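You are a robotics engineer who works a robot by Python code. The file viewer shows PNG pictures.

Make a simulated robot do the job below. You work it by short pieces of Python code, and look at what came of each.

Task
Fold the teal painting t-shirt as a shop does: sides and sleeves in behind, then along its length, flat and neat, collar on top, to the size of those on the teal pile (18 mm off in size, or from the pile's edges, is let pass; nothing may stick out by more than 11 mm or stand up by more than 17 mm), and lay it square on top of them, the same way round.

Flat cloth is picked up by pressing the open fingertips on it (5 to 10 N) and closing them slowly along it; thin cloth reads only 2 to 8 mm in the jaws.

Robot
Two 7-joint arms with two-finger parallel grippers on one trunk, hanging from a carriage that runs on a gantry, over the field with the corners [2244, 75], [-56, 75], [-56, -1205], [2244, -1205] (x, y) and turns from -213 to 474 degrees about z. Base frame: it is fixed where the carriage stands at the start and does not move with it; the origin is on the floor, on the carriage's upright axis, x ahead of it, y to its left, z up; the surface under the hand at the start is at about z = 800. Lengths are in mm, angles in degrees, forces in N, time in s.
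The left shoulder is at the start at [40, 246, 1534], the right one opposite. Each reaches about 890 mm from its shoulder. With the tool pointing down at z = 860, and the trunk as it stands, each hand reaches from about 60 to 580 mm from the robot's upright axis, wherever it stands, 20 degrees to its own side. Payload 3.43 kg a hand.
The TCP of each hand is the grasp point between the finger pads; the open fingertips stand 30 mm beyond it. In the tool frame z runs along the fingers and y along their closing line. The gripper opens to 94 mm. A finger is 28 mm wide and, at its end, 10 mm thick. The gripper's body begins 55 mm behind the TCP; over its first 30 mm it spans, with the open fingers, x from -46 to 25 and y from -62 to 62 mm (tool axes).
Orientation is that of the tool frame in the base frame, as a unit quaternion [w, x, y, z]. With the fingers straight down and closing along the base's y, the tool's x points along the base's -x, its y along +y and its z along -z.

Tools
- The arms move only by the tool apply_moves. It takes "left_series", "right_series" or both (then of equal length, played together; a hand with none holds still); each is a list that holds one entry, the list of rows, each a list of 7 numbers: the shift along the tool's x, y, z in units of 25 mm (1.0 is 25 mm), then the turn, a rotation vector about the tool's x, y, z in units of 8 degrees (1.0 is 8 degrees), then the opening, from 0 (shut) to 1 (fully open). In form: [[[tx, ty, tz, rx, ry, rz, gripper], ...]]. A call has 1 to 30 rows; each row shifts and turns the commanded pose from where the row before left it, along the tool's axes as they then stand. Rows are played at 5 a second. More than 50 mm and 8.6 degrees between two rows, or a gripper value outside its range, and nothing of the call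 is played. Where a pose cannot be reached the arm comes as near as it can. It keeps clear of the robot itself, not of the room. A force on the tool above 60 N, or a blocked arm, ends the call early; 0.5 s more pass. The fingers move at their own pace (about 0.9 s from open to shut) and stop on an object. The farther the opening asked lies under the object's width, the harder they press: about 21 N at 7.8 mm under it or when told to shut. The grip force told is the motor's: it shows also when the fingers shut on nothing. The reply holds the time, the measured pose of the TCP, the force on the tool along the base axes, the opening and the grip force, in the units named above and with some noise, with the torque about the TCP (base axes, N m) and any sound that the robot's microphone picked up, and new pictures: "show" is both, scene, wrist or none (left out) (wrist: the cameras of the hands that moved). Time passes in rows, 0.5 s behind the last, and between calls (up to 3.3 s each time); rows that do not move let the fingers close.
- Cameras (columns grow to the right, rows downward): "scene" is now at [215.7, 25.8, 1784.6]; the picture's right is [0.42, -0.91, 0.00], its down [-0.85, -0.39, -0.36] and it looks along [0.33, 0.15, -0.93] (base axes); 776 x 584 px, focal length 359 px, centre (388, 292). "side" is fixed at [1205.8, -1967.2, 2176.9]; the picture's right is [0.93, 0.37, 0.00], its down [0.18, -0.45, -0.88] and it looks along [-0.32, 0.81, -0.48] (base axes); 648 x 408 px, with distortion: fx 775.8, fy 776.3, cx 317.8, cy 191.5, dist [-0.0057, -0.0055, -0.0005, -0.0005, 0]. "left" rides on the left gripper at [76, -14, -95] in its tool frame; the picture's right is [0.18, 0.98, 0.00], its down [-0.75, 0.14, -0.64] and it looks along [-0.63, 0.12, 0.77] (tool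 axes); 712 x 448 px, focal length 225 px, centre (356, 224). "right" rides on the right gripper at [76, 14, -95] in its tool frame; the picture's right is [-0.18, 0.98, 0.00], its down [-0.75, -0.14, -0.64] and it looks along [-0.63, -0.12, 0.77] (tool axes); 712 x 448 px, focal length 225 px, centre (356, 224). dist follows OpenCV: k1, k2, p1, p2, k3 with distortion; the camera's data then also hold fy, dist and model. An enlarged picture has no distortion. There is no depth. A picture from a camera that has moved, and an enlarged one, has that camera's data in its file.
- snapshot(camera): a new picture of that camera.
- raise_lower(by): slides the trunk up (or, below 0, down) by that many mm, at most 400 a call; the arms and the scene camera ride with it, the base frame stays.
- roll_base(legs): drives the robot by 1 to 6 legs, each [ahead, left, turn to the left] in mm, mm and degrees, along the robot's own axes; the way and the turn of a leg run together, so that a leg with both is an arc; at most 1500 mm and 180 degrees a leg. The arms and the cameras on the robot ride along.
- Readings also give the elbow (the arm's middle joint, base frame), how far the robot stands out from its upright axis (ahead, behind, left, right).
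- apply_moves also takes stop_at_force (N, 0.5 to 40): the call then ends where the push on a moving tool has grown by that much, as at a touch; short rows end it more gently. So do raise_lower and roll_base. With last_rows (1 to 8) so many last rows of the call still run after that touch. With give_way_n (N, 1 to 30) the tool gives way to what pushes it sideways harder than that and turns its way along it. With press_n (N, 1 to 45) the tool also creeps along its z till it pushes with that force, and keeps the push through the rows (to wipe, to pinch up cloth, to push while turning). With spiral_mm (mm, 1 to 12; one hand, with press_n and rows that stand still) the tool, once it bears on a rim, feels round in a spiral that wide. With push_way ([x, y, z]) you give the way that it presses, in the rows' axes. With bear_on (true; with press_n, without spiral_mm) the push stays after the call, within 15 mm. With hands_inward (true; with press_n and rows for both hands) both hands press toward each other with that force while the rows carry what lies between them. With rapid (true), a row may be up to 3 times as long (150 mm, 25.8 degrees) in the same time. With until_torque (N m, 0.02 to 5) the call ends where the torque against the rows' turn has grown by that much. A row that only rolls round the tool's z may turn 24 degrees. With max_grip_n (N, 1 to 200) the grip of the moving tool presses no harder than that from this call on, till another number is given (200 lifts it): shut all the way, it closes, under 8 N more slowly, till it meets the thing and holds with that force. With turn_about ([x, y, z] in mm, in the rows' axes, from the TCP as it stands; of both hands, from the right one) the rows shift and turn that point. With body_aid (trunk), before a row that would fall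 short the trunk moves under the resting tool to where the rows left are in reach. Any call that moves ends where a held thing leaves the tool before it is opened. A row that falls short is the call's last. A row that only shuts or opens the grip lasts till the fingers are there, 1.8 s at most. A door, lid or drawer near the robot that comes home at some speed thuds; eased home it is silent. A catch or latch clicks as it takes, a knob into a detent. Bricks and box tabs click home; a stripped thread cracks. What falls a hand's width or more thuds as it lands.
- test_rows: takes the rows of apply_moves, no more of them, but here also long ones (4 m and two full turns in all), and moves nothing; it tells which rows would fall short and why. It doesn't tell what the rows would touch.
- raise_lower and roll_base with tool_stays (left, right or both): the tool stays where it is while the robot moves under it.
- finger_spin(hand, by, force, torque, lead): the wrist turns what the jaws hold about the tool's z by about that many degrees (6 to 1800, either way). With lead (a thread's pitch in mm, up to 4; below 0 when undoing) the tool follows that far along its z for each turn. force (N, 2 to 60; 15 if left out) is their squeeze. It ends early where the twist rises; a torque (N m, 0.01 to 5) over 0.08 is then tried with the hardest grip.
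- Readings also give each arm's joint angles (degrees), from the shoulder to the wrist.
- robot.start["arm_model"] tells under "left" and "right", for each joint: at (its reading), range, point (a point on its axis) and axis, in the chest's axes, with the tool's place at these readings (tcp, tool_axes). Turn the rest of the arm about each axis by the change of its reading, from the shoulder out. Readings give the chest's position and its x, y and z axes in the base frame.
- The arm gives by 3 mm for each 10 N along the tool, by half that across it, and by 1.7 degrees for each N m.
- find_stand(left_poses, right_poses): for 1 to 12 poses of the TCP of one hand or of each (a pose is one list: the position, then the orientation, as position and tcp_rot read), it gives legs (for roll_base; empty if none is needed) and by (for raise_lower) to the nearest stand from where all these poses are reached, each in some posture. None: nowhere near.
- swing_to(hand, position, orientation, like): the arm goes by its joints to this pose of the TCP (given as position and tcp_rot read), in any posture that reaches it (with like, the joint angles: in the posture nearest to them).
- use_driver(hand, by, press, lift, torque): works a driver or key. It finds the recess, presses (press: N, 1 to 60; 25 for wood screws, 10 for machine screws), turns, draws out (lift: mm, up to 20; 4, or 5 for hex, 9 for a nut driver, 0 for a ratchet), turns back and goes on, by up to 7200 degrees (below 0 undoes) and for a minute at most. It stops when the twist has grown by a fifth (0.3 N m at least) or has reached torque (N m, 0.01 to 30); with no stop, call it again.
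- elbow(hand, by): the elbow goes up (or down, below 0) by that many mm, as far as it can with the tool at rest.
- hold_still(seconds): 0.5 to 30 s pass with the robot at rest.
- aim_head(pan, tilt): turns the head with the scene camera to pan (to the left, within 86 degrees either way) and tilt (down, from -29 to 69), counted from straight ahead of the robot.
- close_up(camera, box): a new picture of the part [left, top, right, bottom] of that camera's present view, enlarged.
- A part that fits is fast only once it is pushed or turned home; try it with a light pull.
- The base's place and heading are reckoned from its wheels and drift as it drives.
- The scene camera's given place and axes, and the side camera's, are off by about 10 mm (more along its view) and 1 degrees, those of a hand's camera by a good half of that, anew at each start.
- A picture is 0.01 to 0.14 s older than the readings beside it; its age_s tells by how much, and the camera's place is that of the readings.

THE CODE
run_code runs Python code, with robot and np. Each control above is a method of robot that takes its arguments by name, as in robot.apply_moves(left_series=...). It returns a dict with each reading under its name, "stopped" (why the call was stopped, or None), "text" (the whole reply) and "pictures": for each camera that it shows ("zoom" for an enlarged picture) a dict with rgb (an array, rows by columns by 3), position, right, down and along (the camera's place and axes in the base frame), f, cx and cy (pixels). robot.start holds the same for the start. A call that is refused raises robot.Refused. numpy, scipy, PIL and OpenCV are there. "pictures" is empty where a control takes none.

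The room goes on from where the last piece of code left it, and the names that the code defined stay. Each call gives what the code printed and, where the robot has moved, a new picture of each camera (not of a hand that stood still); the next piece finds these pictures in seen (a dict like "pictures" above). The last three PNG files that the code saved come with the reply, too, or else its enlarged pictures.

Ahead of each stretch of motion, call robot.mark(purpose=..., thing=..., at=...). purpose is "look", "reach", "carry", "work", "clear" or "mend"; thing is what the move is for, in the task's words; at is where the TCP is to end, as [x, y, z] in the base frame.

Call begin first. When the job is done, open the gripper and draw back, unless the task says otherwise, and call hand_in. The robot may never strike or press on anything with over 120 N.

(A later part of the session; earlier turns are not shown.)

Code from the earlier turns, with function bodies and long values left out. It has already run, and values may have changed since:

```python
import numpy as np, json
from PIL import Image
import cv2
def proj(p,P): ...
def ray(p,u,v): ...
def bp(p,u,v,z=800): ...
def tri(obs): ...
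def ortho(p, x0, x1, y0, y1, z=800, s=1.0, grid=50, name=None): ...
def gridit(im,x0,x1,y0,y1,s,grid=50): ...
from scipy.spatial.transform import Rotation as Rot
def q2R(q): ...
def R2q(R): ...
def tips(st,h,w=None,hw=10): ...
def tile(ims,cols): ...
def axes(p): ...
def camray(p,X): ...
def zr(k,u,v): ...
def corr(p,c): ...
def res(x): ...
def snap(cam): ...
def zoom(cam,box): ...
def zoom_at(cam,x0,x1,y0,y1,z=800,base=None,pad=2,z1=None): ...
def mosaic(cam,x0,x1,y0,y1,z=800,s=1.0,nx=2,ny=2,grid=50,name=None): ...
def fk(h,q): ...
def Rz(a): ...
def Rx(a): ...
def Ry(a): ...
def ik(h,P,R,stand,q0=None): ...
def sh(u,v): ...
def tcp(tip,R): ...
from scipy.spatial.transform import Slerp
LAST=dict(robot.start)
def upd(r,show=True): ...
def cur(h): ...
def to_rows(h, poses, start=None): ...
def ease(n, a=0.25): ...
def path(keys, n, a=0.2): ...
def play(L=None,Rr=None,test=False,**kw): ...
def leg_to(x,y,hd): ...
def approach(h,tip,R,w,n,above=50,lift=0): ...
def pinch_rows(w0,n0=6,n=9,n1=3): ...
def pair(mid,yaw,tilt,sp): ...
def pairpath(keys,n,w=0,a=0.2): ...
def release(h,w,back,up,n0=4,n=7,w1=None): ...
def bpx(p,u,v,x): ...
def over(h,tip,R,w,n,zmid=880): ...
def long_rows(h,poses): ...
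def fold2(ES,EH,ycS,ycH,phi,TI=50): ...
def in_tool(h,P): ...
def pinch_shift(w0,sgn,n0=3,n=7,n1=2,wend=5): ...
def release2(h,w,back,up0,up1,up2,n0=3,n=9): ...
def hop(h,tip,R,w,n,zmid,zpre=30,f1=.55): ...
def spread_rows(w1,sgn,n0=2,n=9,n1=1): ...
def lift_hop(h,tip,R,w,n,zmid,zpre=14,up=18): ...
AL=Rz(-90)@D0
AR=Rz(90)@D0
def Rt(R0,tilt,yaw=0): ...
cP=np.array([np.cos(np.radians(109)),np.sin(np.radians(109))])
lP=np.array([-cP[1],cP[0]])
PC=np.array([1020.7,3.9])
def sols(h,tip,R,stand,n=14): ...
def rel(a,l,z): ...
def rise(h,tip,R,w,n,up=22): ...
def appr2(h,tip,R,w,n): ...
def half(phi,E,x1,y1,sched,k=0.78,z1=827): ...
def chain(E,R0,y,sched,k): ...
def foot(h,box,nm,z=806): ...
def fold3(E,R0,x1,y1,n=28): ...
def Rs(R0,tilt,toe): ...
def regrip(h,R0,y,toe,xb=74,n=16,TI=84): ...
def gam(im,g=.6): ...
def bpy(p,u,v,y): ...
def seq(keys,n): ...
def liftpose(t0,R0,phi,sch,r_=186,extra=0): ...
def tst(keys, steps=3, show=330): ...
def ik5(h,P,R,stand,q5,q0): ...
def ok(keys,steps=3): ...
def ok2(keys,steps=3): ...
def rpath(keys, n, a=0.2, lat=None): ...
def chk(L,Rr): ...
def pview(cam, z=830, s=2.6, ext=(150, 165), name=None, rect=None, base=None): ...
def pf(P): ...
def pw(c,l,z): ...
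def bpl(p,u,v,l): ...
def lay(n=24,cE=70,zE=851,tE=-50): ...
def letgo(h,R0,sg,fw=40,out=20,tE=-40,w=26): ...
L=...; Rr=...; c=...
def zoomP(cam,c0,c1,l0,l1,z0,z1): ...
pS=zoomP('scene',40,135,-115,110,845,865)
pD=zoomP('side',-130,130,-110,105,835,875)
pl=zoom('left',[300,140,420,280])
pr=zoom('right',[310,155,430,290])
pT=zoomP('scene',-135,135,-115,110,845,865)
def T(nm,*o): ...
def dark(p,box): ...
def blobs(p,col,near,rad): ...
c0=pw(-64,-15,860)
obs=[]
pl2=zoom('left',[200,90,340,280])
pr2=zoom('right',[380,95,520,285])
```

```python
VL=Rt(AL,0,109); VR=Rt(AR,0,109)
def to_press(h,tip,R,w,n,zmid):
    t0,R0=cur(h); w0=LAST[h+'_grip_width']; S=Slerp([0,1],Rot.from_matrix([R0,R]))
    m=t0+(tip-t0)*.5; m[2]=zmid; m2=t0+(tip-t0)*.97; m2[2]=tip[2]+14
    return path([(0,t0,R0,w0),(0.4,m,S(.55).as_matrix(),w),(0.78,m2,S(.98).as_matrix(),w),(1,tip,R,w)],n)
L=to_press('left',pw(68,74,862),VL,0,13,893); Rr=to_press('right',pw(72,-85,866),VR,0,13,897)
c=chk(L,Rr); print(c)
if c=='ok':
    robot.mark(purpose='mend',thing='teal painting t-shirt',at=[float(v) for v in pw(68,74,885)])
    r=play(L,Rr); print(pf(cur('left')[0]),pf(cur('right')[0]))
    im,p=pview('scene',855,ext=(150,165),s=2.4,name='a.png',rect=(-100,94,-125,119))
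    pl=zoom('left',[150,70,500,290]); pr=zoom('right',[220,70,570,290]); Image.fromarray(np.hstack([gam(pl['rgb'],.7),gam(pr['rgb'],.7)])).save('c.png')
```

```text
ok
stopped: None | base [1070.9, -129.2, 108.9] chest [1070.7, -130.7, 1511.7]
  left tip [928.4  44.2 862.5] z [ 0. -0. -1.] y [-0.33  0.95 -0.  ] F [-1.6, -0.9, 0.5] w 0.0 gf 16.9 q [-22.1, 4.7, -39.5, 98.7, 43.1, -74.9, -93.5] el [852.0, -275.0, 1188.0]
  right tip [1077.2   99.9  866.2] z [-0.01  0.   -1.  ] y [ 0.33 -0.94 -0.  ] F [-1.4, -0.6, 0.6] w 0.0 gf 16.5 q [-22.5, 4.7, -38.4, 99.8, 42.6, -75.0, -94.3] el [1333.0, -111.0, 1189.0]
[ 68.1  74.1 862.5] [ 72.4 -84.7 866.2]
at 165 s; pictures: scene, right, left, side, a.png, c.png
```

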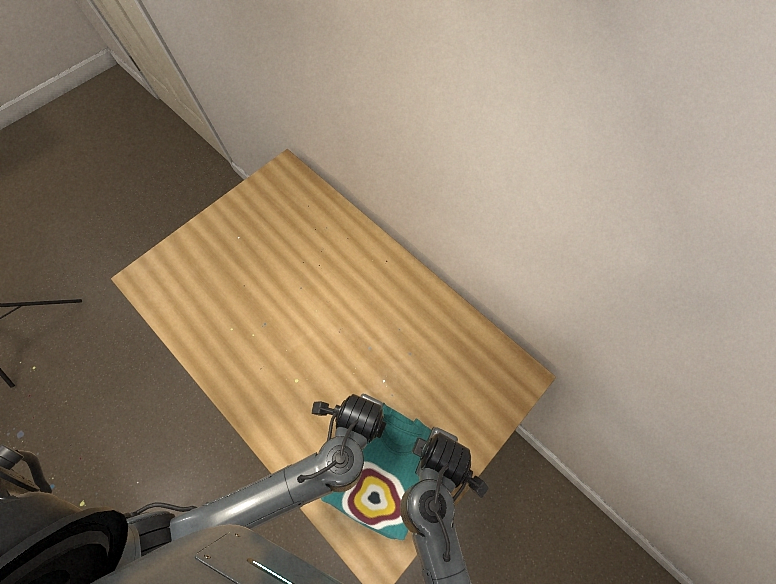

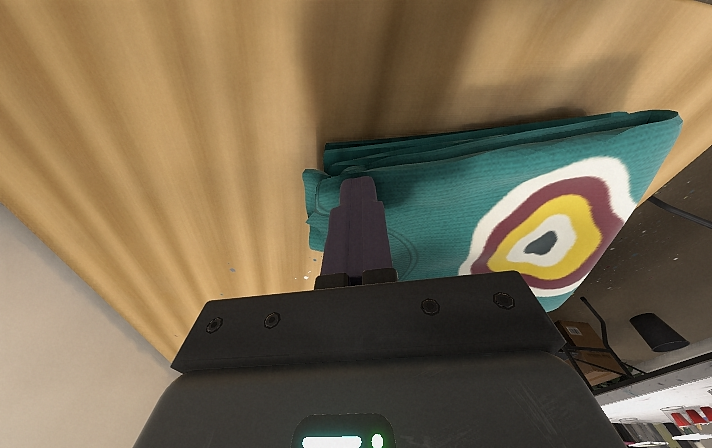

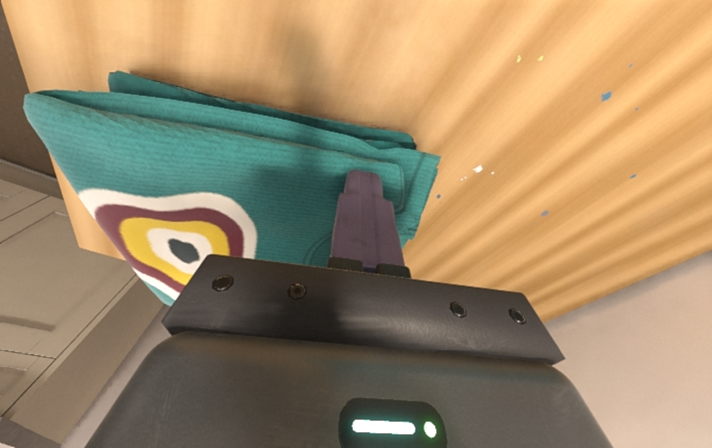

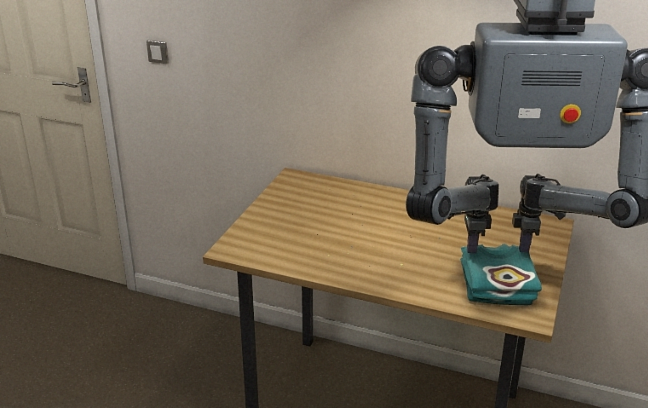

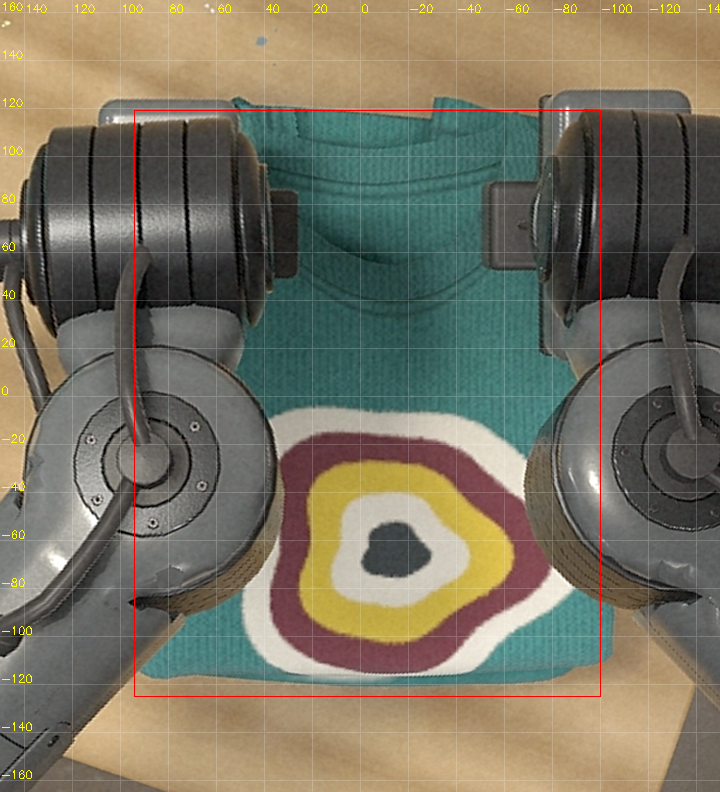

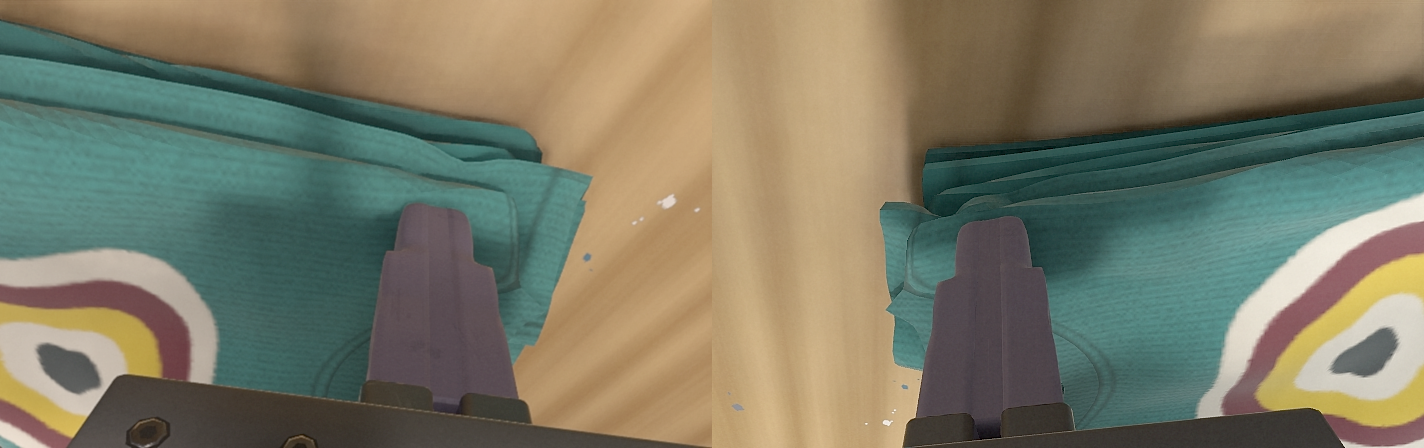

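```python
def meas(name='a.png'):
    im,p=pview('scene',855,ext=(150,165),s=2.4,name=name,rect=(-100,94,-125,119))
    pl=zoom('left',[150,70,500,290]); pr=zoom('right',[220,70,570,290]); Image.fromarray(np.hstack([gam(pl['rgb'],.7),gam(pr['rgb'],.7)])).save('c.png')
    print(pf(cur('left')[0]),pf(cur('right')[0])); return pl,pr
tl,_=cur('left'); tr,_=cur('right')
r=play([(tl+[0,0,-5*s],VL,0) for s in(.5,1)],[(tr+[0,0,-8*s],VR,0) for s in(.5,1)])
z7=[0,0,0,0,0,0,0]
rl=[z7]*4+[[0,2.0/25,0,0,0,0,0]]*4+[z7]; rr=[z7]*4+[[0,-1.2/25,0,0,0,0,0]]*4+[z7]
r=upd(robot.apply_moves(left_series=[rl],right_series=[rr],press_n=4))
pl,pr=meas()
```

```text
stopped: None | base [1070.9, -129.2, 108.9] chest [1070.7, -130.7, 1511.7]
  left tip [928.7  43.7 857.5] z [-0.  0. -1.] y [-0.33  0.95  0.  ] F [-1.6, 0.0, 0.0] w 0.0 gf 16.4 q [-22.3, 4.3, -39.1, 97.9, 42.5, -73.5, -93.2] el [854.0, -276.0, 1189.0]
  right tip [1077.4   99.5  859.1] z [ 0.   -0.01 -1.  ] y [ 0.33 -0.94  0.01] F [0.9, 1.3, 1.8] w 0.0 gf 16.4 q [-22.4, 3.8, -37.4, 98.2, 41.4, -74.4, -94.2] el [1328.0, -112.0, 1189.0]
stopped: None | base [1070.9, -129.2, 108.9] chest [1070.7, -130.8, 1511.7]
  left tip [926.5  50.9 850.3] z [-0.  0. -1.] y [-0.33  0.95  0.  ] F [-0.7, -1.8, 2.6] w 0.0 gf 16.5 q [-21.8, 2.8, -37.2, 95.9, 40.2, -72.7, -93.1] el [860.0, -270.0, 1187.0]
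  right tip [1076.1  103.9  855.4] z [ 0.   -0.01 -1.  ] y [ 0.33 -0.94  0.01] F [-1.2, -0.1, 2.0] w 0.0 gf 16.6 q [-22.1, 3.0, -36.4, 97.2, 40.3, -74.0, -94.1] el [1324.0, -111.0, 1188.0]
[ 75.2  73.8 850.3] [ 76.5 -85.  855.4]
at 168 s; pictures: scene, right, left, side, a.png, c.png
```

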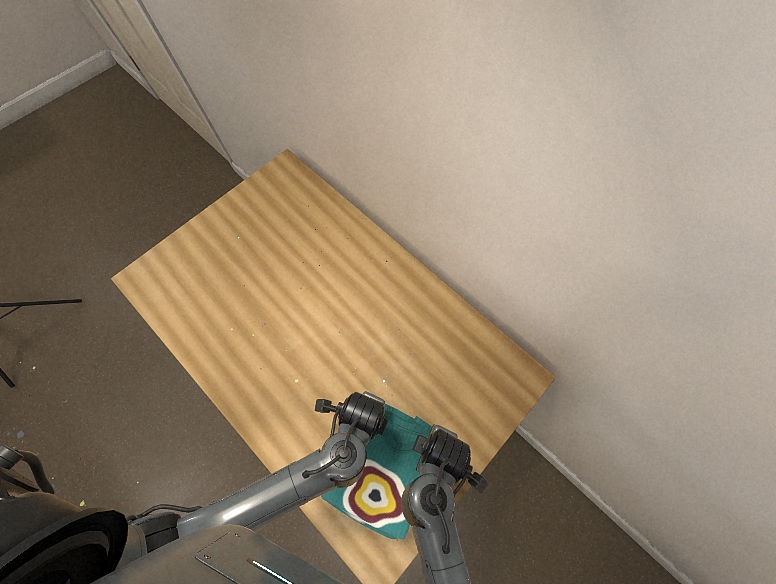

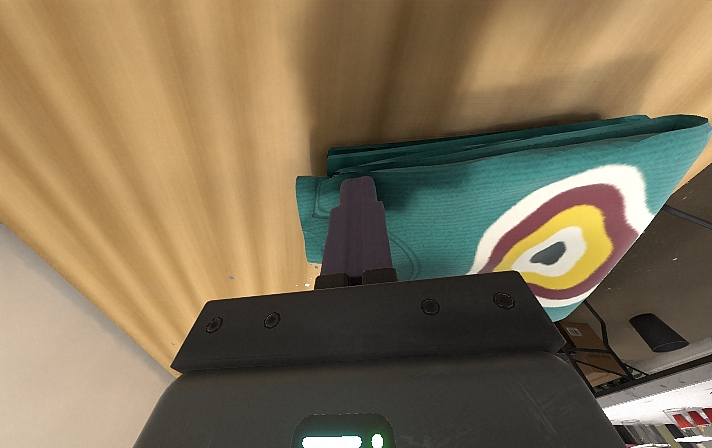

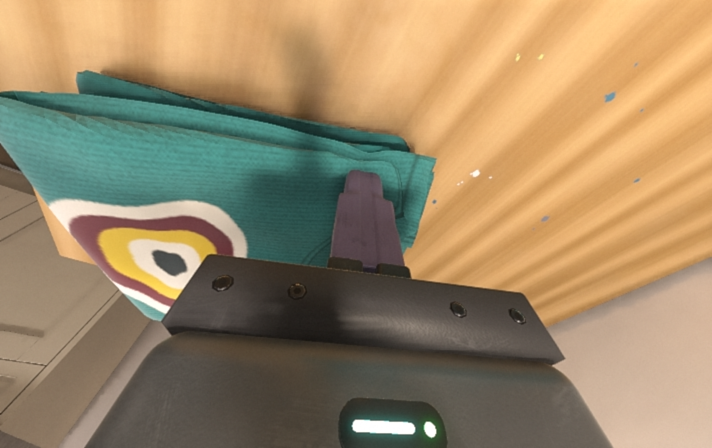

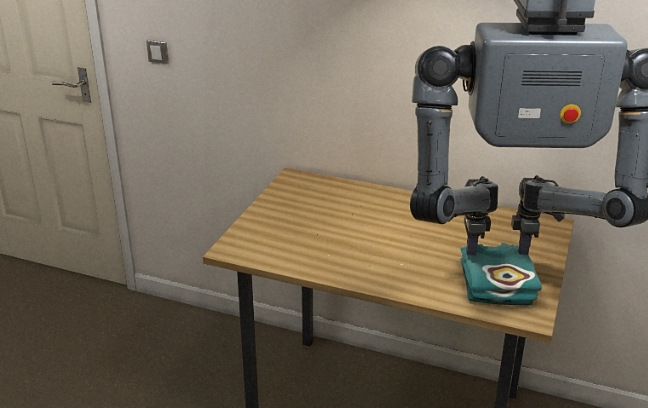

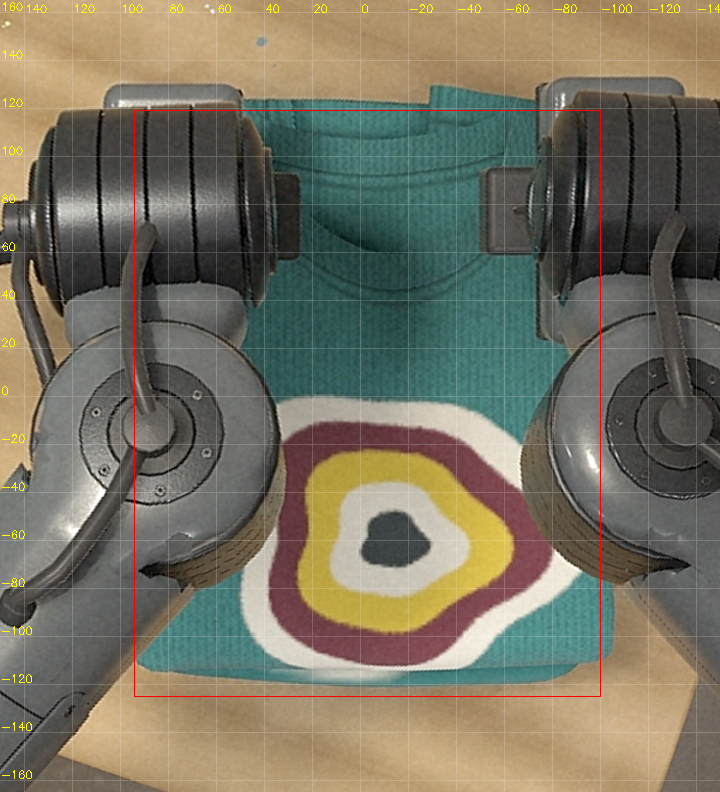

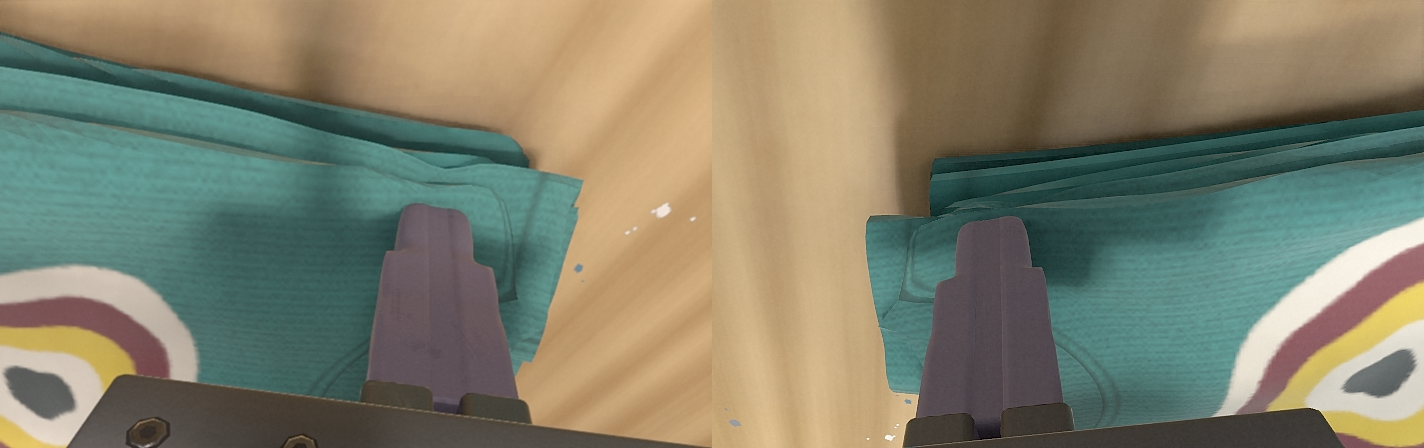

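```python
robot.mark(purpose='mend',thing='teal painting t-shirt',at=[float(v) for v in pw(54,74,880)])
d=np.diff(np.r_[0,ease(7,.3)])
rl=[z7]*2+[[0,float(-21.5*k/25),0,0,0,0,0] for k in d]; rr=[z7]*2+[[0,float(17.5*k/25),0,0,0,0,0] for k in d]
r=upd(robot.apply_moves(left_series=[rl],right_series=[rr],press_n=5))
pl,pr=meas()
pl=zoom('left',[310,125,460,260]); pr=zoom('right',[270,140,420,275]); Image.fromarray(np.hstack([gam(pl['rgb'],.7),gam(pr['rgb'],.7)])).save('b.png')
```

```text
stopped: None | base [1070.9, -129.2, 108.9] chest [1070.5, -130.2, 1511.7]
  left tip [931.5  34.7 849.5] z [-0.    0.01 -1.  ] y [-0.33  0.94  0.01] F [-2.5, 3.6, 4.4] w 0.0 gf 16.5 q [-24.4, 3.8, -37.9, 97.4, 40.3, -70.8, -92.4] el [860.0, -286.0, 1193.0]
  right tip [1081.    89.   851.2] z [-0. -0. -1.] y [ 0.33 -0.94  0.  ] F [-0.7, 2.0, 4.0] w 0.0 gf 16.5 q [-24.3, 3.5, -36.7, 97.7, 40.0, -72.1, -93.4] el [1330.0, -122.0, 1192.0]
[ 58.2  74.3 849.5] [ 60.8 -84.7 851.2]
at 172 s; pictures: scene, right, left, side, a.png, c.png, b.png
```

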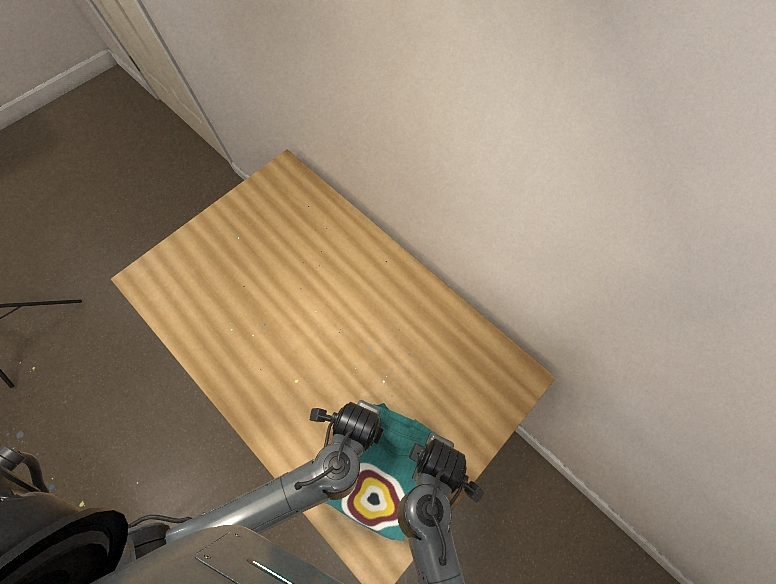

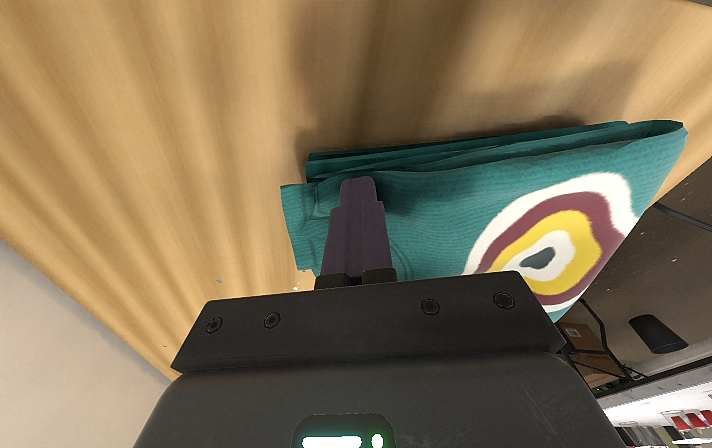

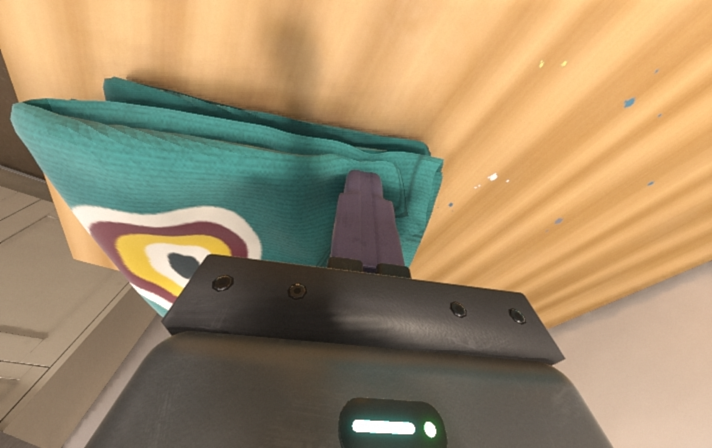

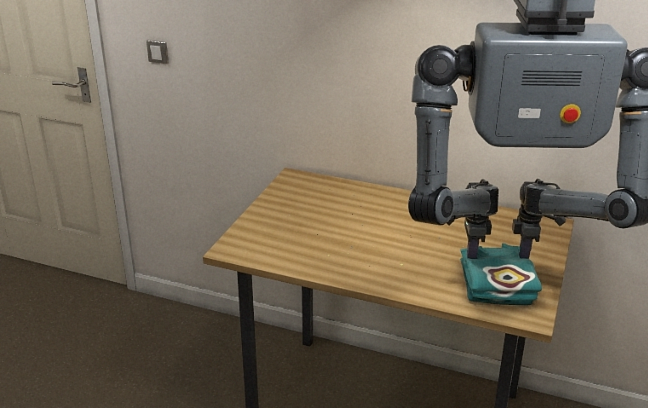

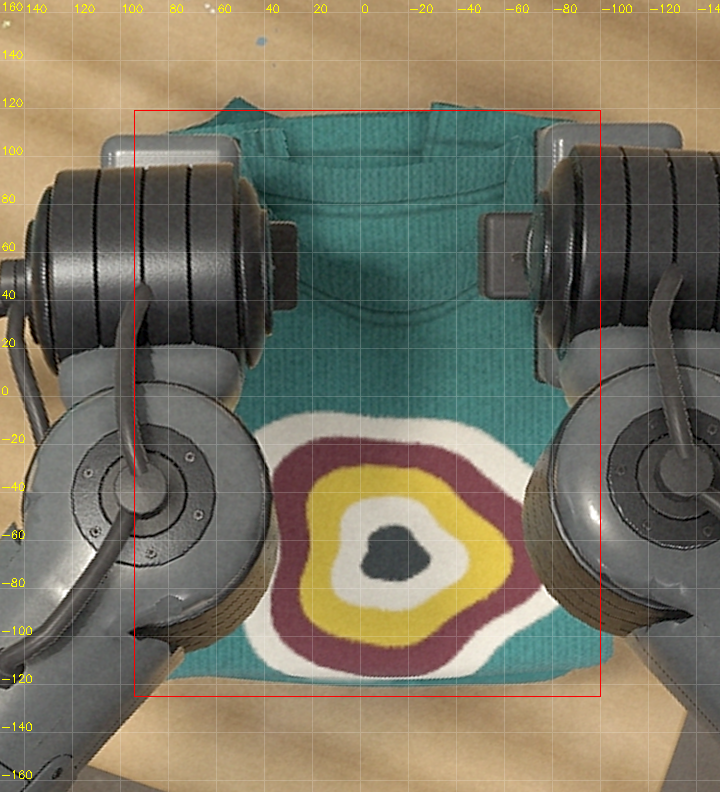

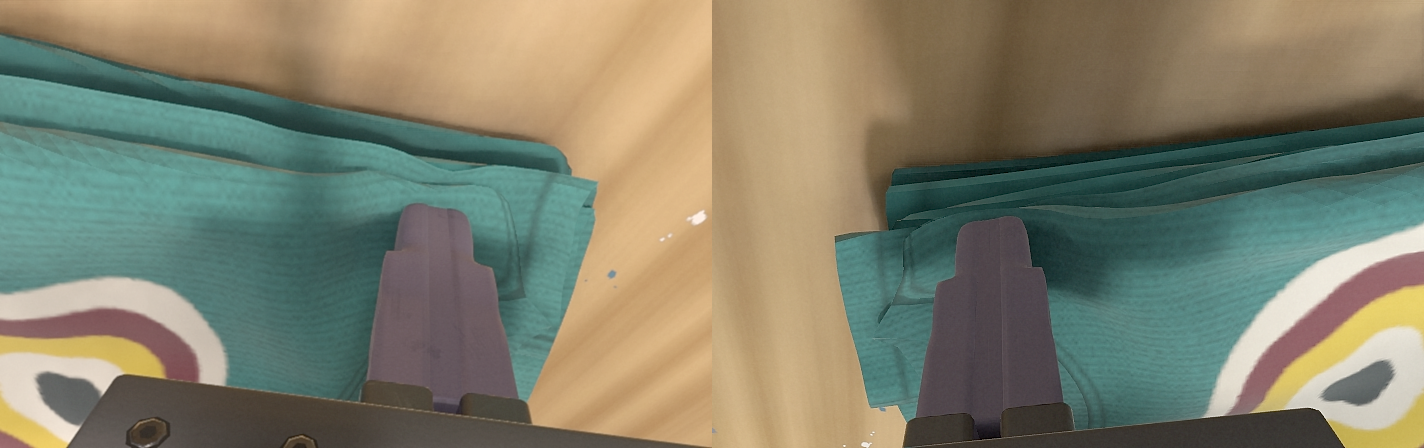

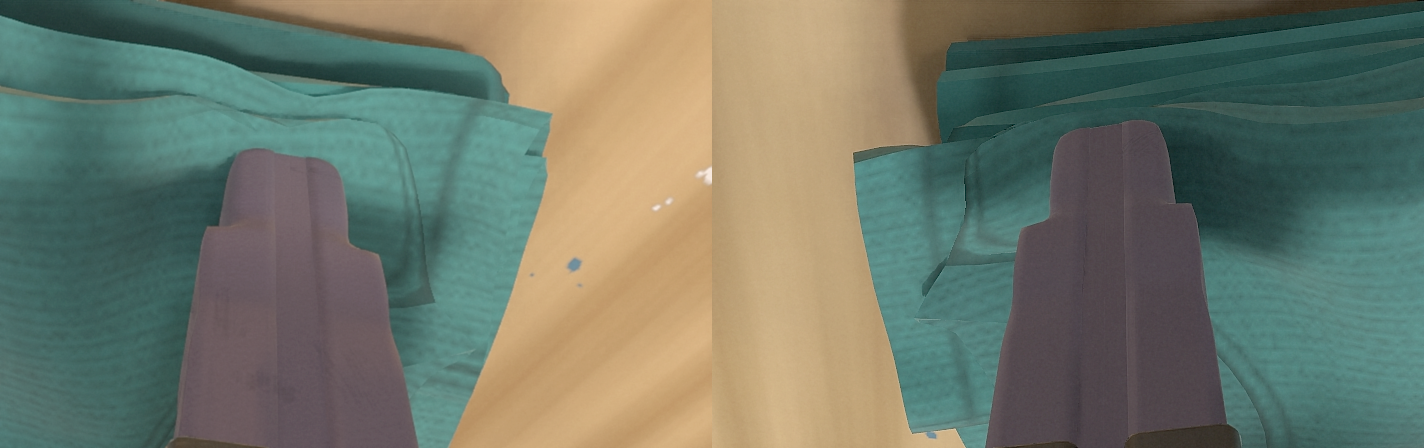

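```python
def lh(h,tip,R,w,n,up=14):
    t0,R0=cur(h); w0=LAST[h+'_grip_width']; S=Slerp([0,1],Rot.from_matrix([R0,R]))
    return path([(0,t0,R0,w0),(0.4,t0+[0,0,up],S(.1).as_matrix(),w0),(0.8,tip+[0,0,3],S(.9).as_matrix(),w*.9),(1,tip,R,w)],n)
wC=46
L=lh('left',pw(83,85,864),Rt(AL,-5,109),wC,9,17); Rr=lh('right',pw(83,-93,868),Rt(AR,-5,109),wC,9,20)
print(chk(L,Rr))
robot.mark(purpose='mend',thing='teal painting t-shirt',at=[float(v) for v in pw(85,85,878)])
r=play(L,Rr)
im,p=pview('scene',855,ext=(150,165),s=2.4,name='a.png',rect=(-100,94,-125,119)); print(pf(cur('left')[0]),pf(cur('right')[0]))
def handview(z=848,s=4,name='c.png',cr=(20,145)):
    out=[]
    for h,(l1,l0) in(('left',(125,20)),('right',(-25,-130))):
        p=zoomP(h,cr[0],cr[1],l0,l1,z,z); ls=np.arange(l1,l0,-1/s); cs=np.arange(cr[1],cr[0],-1/s); Lg,Cg=np.meshgrid(ls,cs)
        P=np.concatenate([PC+Lg[...,None]*lP+Cg[...,None]*cP,np.full_like(Lg,z)[...,None]],-1); uv=proj(p,P).astype(np.float32)
        im=gam(cv2.remap(p['rgb'],uv[...,0]-.5,uv[...,1]-.5,cv2.INTER_CUBIC),.65); ov=im.copy()
        for l in range(-130,131,10):
            if l0<l<l1: cv2.line(ov,(int((l1-l)*s),0),(int((l1-l)*s),im.shape[0]),(255,255,255),1); cv2.putText(im,str(l),(int((l1-l)*s)+1,10),0,.33,(255,255,0),1)
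        for k in range(cr[0],cr[1],10): cv2.line(ov,(0,int((cr[1]-k)*s)),(im.shape[1],int((cr[1]-k)*s)),(255,255,255),1); cv2.putText(im,str(k),(1,int((cr[1]-k)*s)-2),0,.33,(255,255,0),1)
        out.append(cv2.addWeighted(ov,.18,im,.82,0))
    Image.fromarray(np.hstack(out)).save(name)
handview()
pl=zoom('left',[270,120,460,260]); pr=zoom('right',[260,130,450,270]); Image.fromarray(np.hstack([gam(pl['rgb'],.7),gam(pr['rgb'],.7)])).save('b.png')
```

```text
ok
stopped: None | base [1070.9, -129.2, 108.9] chest [1070.7, -130.7, 1511.7]
  left tip [914.9  51.9 862.1] z [ 0.03 -0.08 -1.  ] y [-0.32  0.94 -0.09] F [-0.2, -0.4, 0.2] w 45.3 gf 0.1 q [-19.6, 3.4, -35.6, 97.0, 39.7, -81.0, -94.1] el [852.0, -259.0, 1184.0]
  right tip [1082.4  111.1  867.1] z [ 0.03 -0.08 -1.  ] y [ 0.32 -0.94  0.09] F [-0.5, 0.2, 1.3] w 45.6 gf 0.1 q [-18.9, 4.3, -36.7, 97.8, 41.5, -82.3, -94.3] el [1325.0, -92.0, 1183.0]
[ 79.8  84.4 862.1] [ 81.2 -93.2 867.1]
at 174 s; pictures: scene, right, left, side, a.png, c.png, b.png
```

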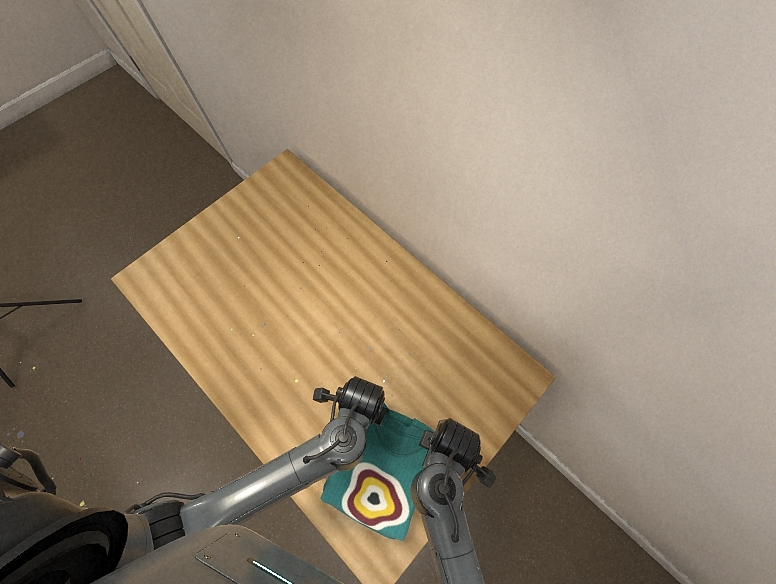

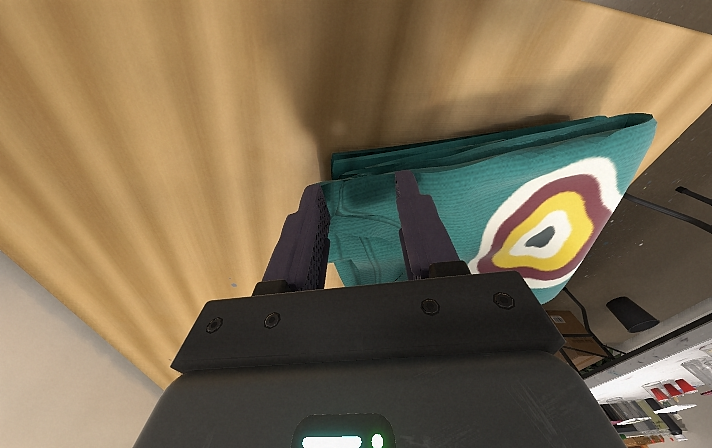

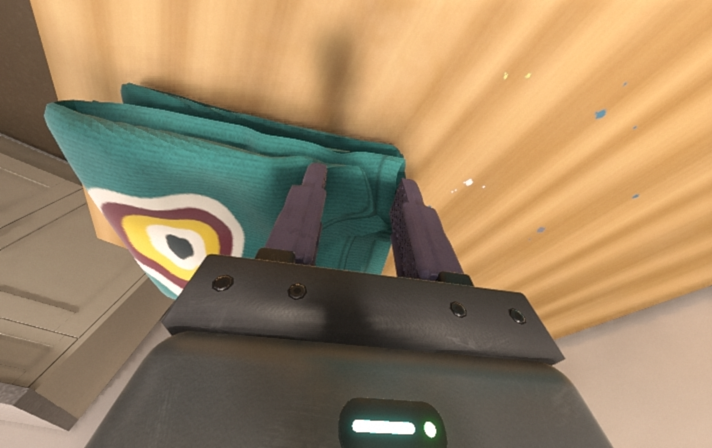

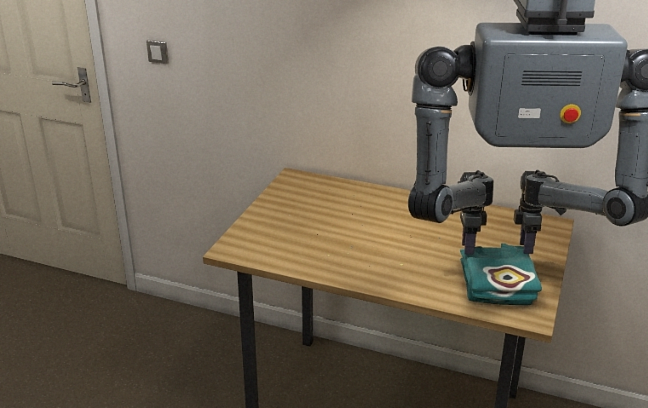

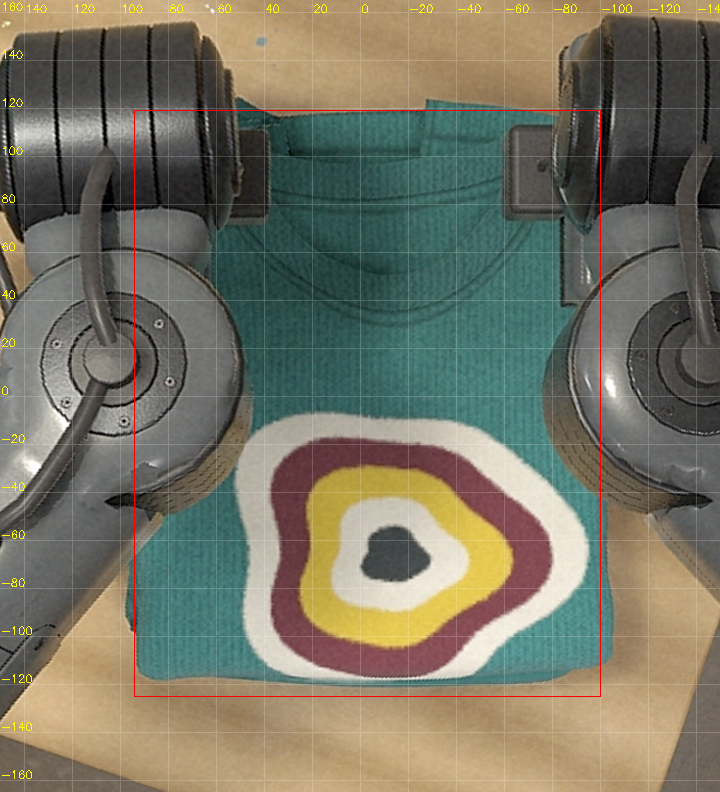

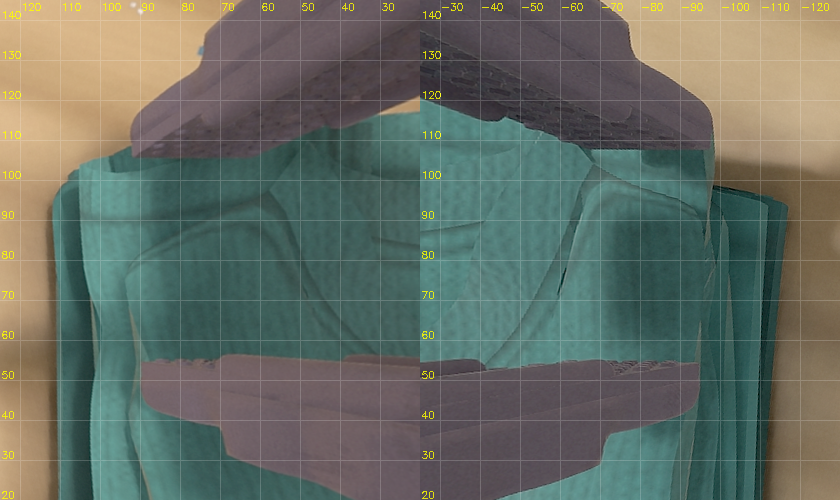

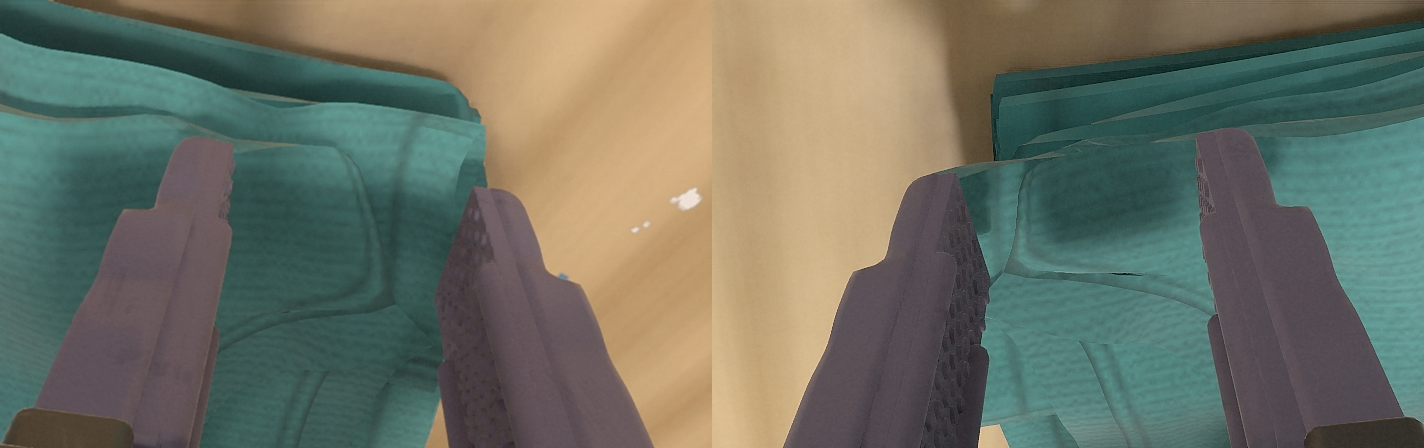

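```python
for h in ['left','right']:
    t,R=cur(h); print(h, pf(t).round(1), R.round(3).tolist())
print(LAST.keys())
```

```text
left [ 79.8  84.4 862.1] [[-0.945, -0.325, 0.03], [-0.326, 0.942, -0.08], [-0.002, -0.085, -0.996]]
right [ 81.2 -93.2 867.1] [[0.947, 0.32, 0.034], [0.322, -0.943, -0.081], [0.006, 0.088, -0.996]]
dict_keys(['stopped', 'text', 'time_s', 'left_position', 'left_tcp_rot', 'left_wrist_force', 'left_wrist_torque', 'left_grip_width', 'left_finger_force', 'left_joint angles', 'left_elbow', 'right_position', 'right_tcp_rot', 'right_wrist_force', 'right_wrist_torque', 'right_grip_width', 'right_finger_force', 'right_joint angles', 'right_elbow', 'trunk travel left (down, up)', 'robot x, y, heading', 'stands out', 'chest position', 'chest axes', 'head pan, tilt', 'pictures', 'arm_model', 'cut short', "left joints allow a turn about the tool's z of", "right joints allow a turn about the tool's z of", 'left_mean force', 'right_mean force'])
at 174 s; pictures: none, as the robot has not moved
```

```python
im,p=pview('scene',855,ext=(150,165),s=2.4,name='a.png',rect=(-100,94,-125,119))
handview(848,4,'c.png')
b=snap('side'); P=np.array([pw(c,l,z) for c in(-140,140) for l in (-130,130) for z in (800,900)]); uv=proj(b,P)
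p=zoom('side',[uv[:,0].min(),uv[:,1].min(),uv[:,0].max(),uv[:,1].max()]); Image.fromarray(gam(p['rgb'],.8)).save('b.png')
```

```text
at 174 s; pictures: a.png, c.png, b.png
```

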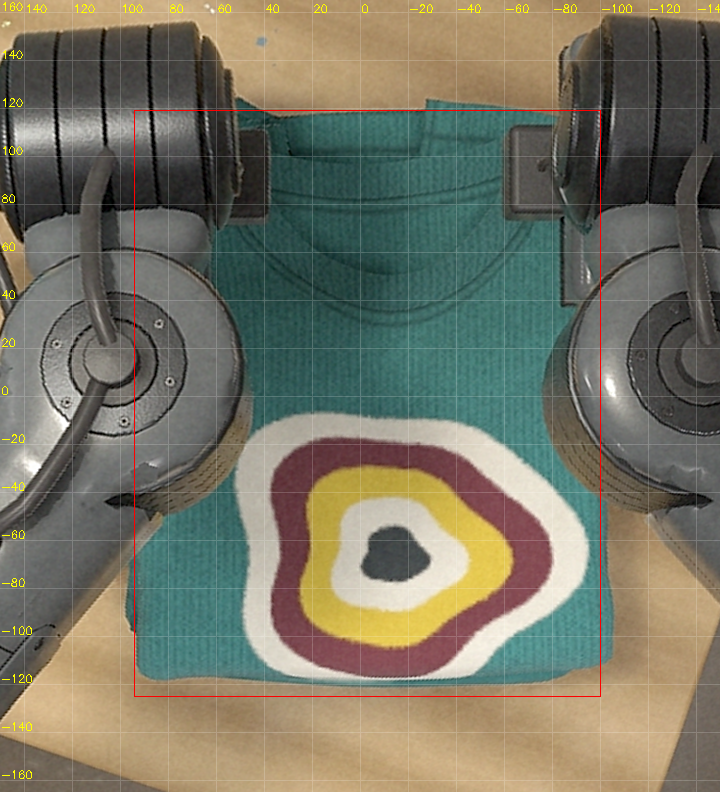

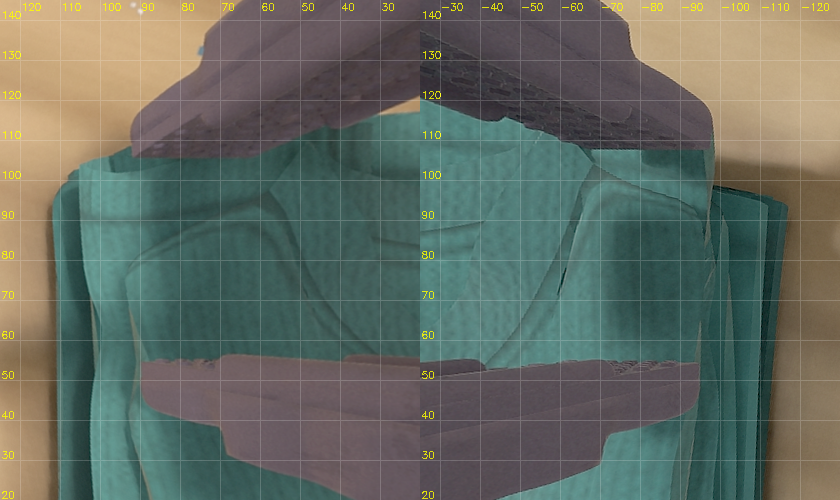

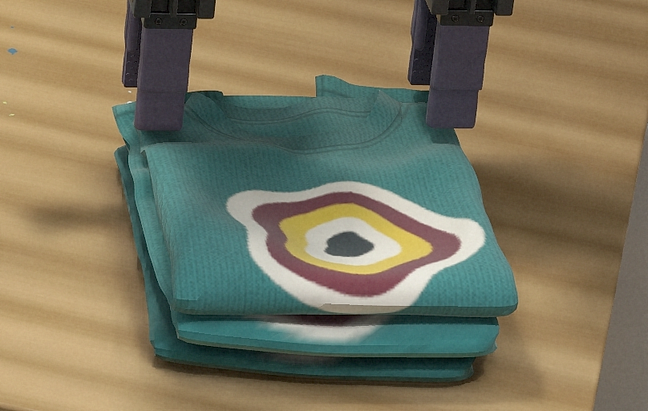

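```python
RL=Rt(AL,-5,109); RR_=Rt(AR,-5,109)
tl=pw(74.5,84.4,853); tr=pw(82,-92,855)
robot.mark(purpose='mend',thing='teal painting t-shirt',at=[float(x) for x in tcp(tl,RL)])
t0,R0=cur('left'); t1,R1=cur('right')
L=path([(0,t0,R0,45.5),(1,tl,RL,45.5)],3); Rr=path([(0,t1,R1,45.5),(1,tr,RR_,45.5)],3)
print(chk(L,Rr))
r=play(L,Rr)
def closing(w0,w1,sgn,n,dt=0,n0=4,n1=2):
    rows=[[0,0,0,0,0,0,w0/94]]*n0
    for i in range(n):
        w=w0+(w1-w0)*(i+1)/n; rows.append([0,float(sgn*(w0-w1)/n/2/25),0,float(dt/n/8),0,0,float(w/94)])
    return rows+[[0,0,0,0,0,0,w1/94]]*n1
r=upd(robot.apply_moves(left_series=[closing(45.5,33.5,1,3)],right_series=[closing(45.5,36,-1,3)],press_n=8))
print(r['text'][:900])
for h in ['left','right']:
    t,R=cur(h); print(h, pf(t).round(1),LAST[h+'_grip_width'])
im,p=pview('scene',855,ext=(150,165),s=2.4,name='a.png',rect=(-100,94,-125,119))
handview(848,4,'c.png')
def sideview(name='b.png'):
    b=snap('side'); P=np.array([pw(c,l,z) for c in(-140,140) for l in (-130,130) for z in (800,900)]); uv=proj(b,P)
    p=zoom('side',[uv[:,0].min(),uv[:,1].min(),uv[:,0].max(),uv[:,1].max()]); Image.fromarray(gam(p['rgb'],.8)).save(name); return p
sideview()
```

```text
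ok
stopped: None | base [1070.9, -129.2, 108.9] chest [1070.7, -130.7, 1511.7]
  left tip [916.8  46.4 852.4] z [ 0.03 -0.09 -1.  ] y [-0.32  0.94 -0.09] F [-1.5, 1.3, 2.6] w 45.3 gf 0.0 q [-20.6, 2.0, -33.7, 95.6, 38.1, -79.3, -94.5] el [861.0, -261.0, 1185.0]
  right tip [1080.8  112.   854.9] z [ 0.03 -0.08 -1.  ] y [ 0.32 -0.94  0.09] F [-0.4, -0.7, 2.5] w 45.6 gf 0.0 q [-19.2, 2.4, -34.6, 95.2, 39.6, -80.0, -94.7] el [1315.0, -96.0, 1183.0]
stopped: None | base [1070.9, -129.2, 108.9] chest [1070.7, -131.0, 1511.7]
  left tip [915.4  49.4 847.7] z [ 0.03 -0.09 -1.  ] y [-0.32  0.94 -0.1 ] F [-0.7, -3.0, 8.3] w 32.9 gf 0.6 q [-19.8, 1.5, -33.2, 94.1, 37.3, -79.1, -94.6] el [862.0, -256.0, 1184.0]
  right tip [1079.2  114.2  847.7] z [ 0.02 -0.09 -1.  ] y [ 0.33 -0.94  0.09] F [1.1, -1.1, 6.8] w 35.0 gf 1.3 q [-19.7, 0.5, -31.8, 93.8, 37.0, -78.4, -95.7] el [1307.0, -101.0, 1184.0]
time_s: 177.2
left_position: [914.5, 52.2, 877.6]
left_tcp_rot: [0.008, -0.161, 0.986, -0.048]
left_wrist_force: [-0.7, -3.0, 8.3]
left_mean force: [-0.53, -2.96, 7.87]
left_wrist_torque: [-0.05, -0.15, 0.15]
left_grip_width: 32.9
left_finger_force: 0.6
left_joint angles: [-19.8, 1.5, -33.2, 94.1, 37.3, -79.1, -94.6]
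left_elbow: [862.0, -256.0, 1184.0]
right_position: [1078.6, 116.8, 877.6]
right_tcp_rot: [0.044, 0.985, 0.168, 0.003]
right_wrist_force: [1.1, -1.1, 6.8]
right_mean force: [1.14, -1.27, 8.09]
right_wrist_torque: [-0.01, 0.13, -0.01]
right_grip_width: 35.0
right_finger_force: 1.3
right_joint angles: [-19.7, 0.5, -31.8, 93.8, 37.0, -78.4, -95.7]
right_elbow: [1307.0, -101.0, 1184.0]
left joints allow a turn about the tool's z of: [260.0, -50.0]
right joints allow a turn about the tool's z of: [50.0, -260.0]
trunk travel left (down, up): [-745.0, 36.0]
robot x, y, heading: [10
left [ 77.3  84.7 847.7] 32.9
right [ 85.3 -91.3 847.7] 35.0
at 178 s; pictures: scene, right, left, side, a.png, c.png, b.png
```

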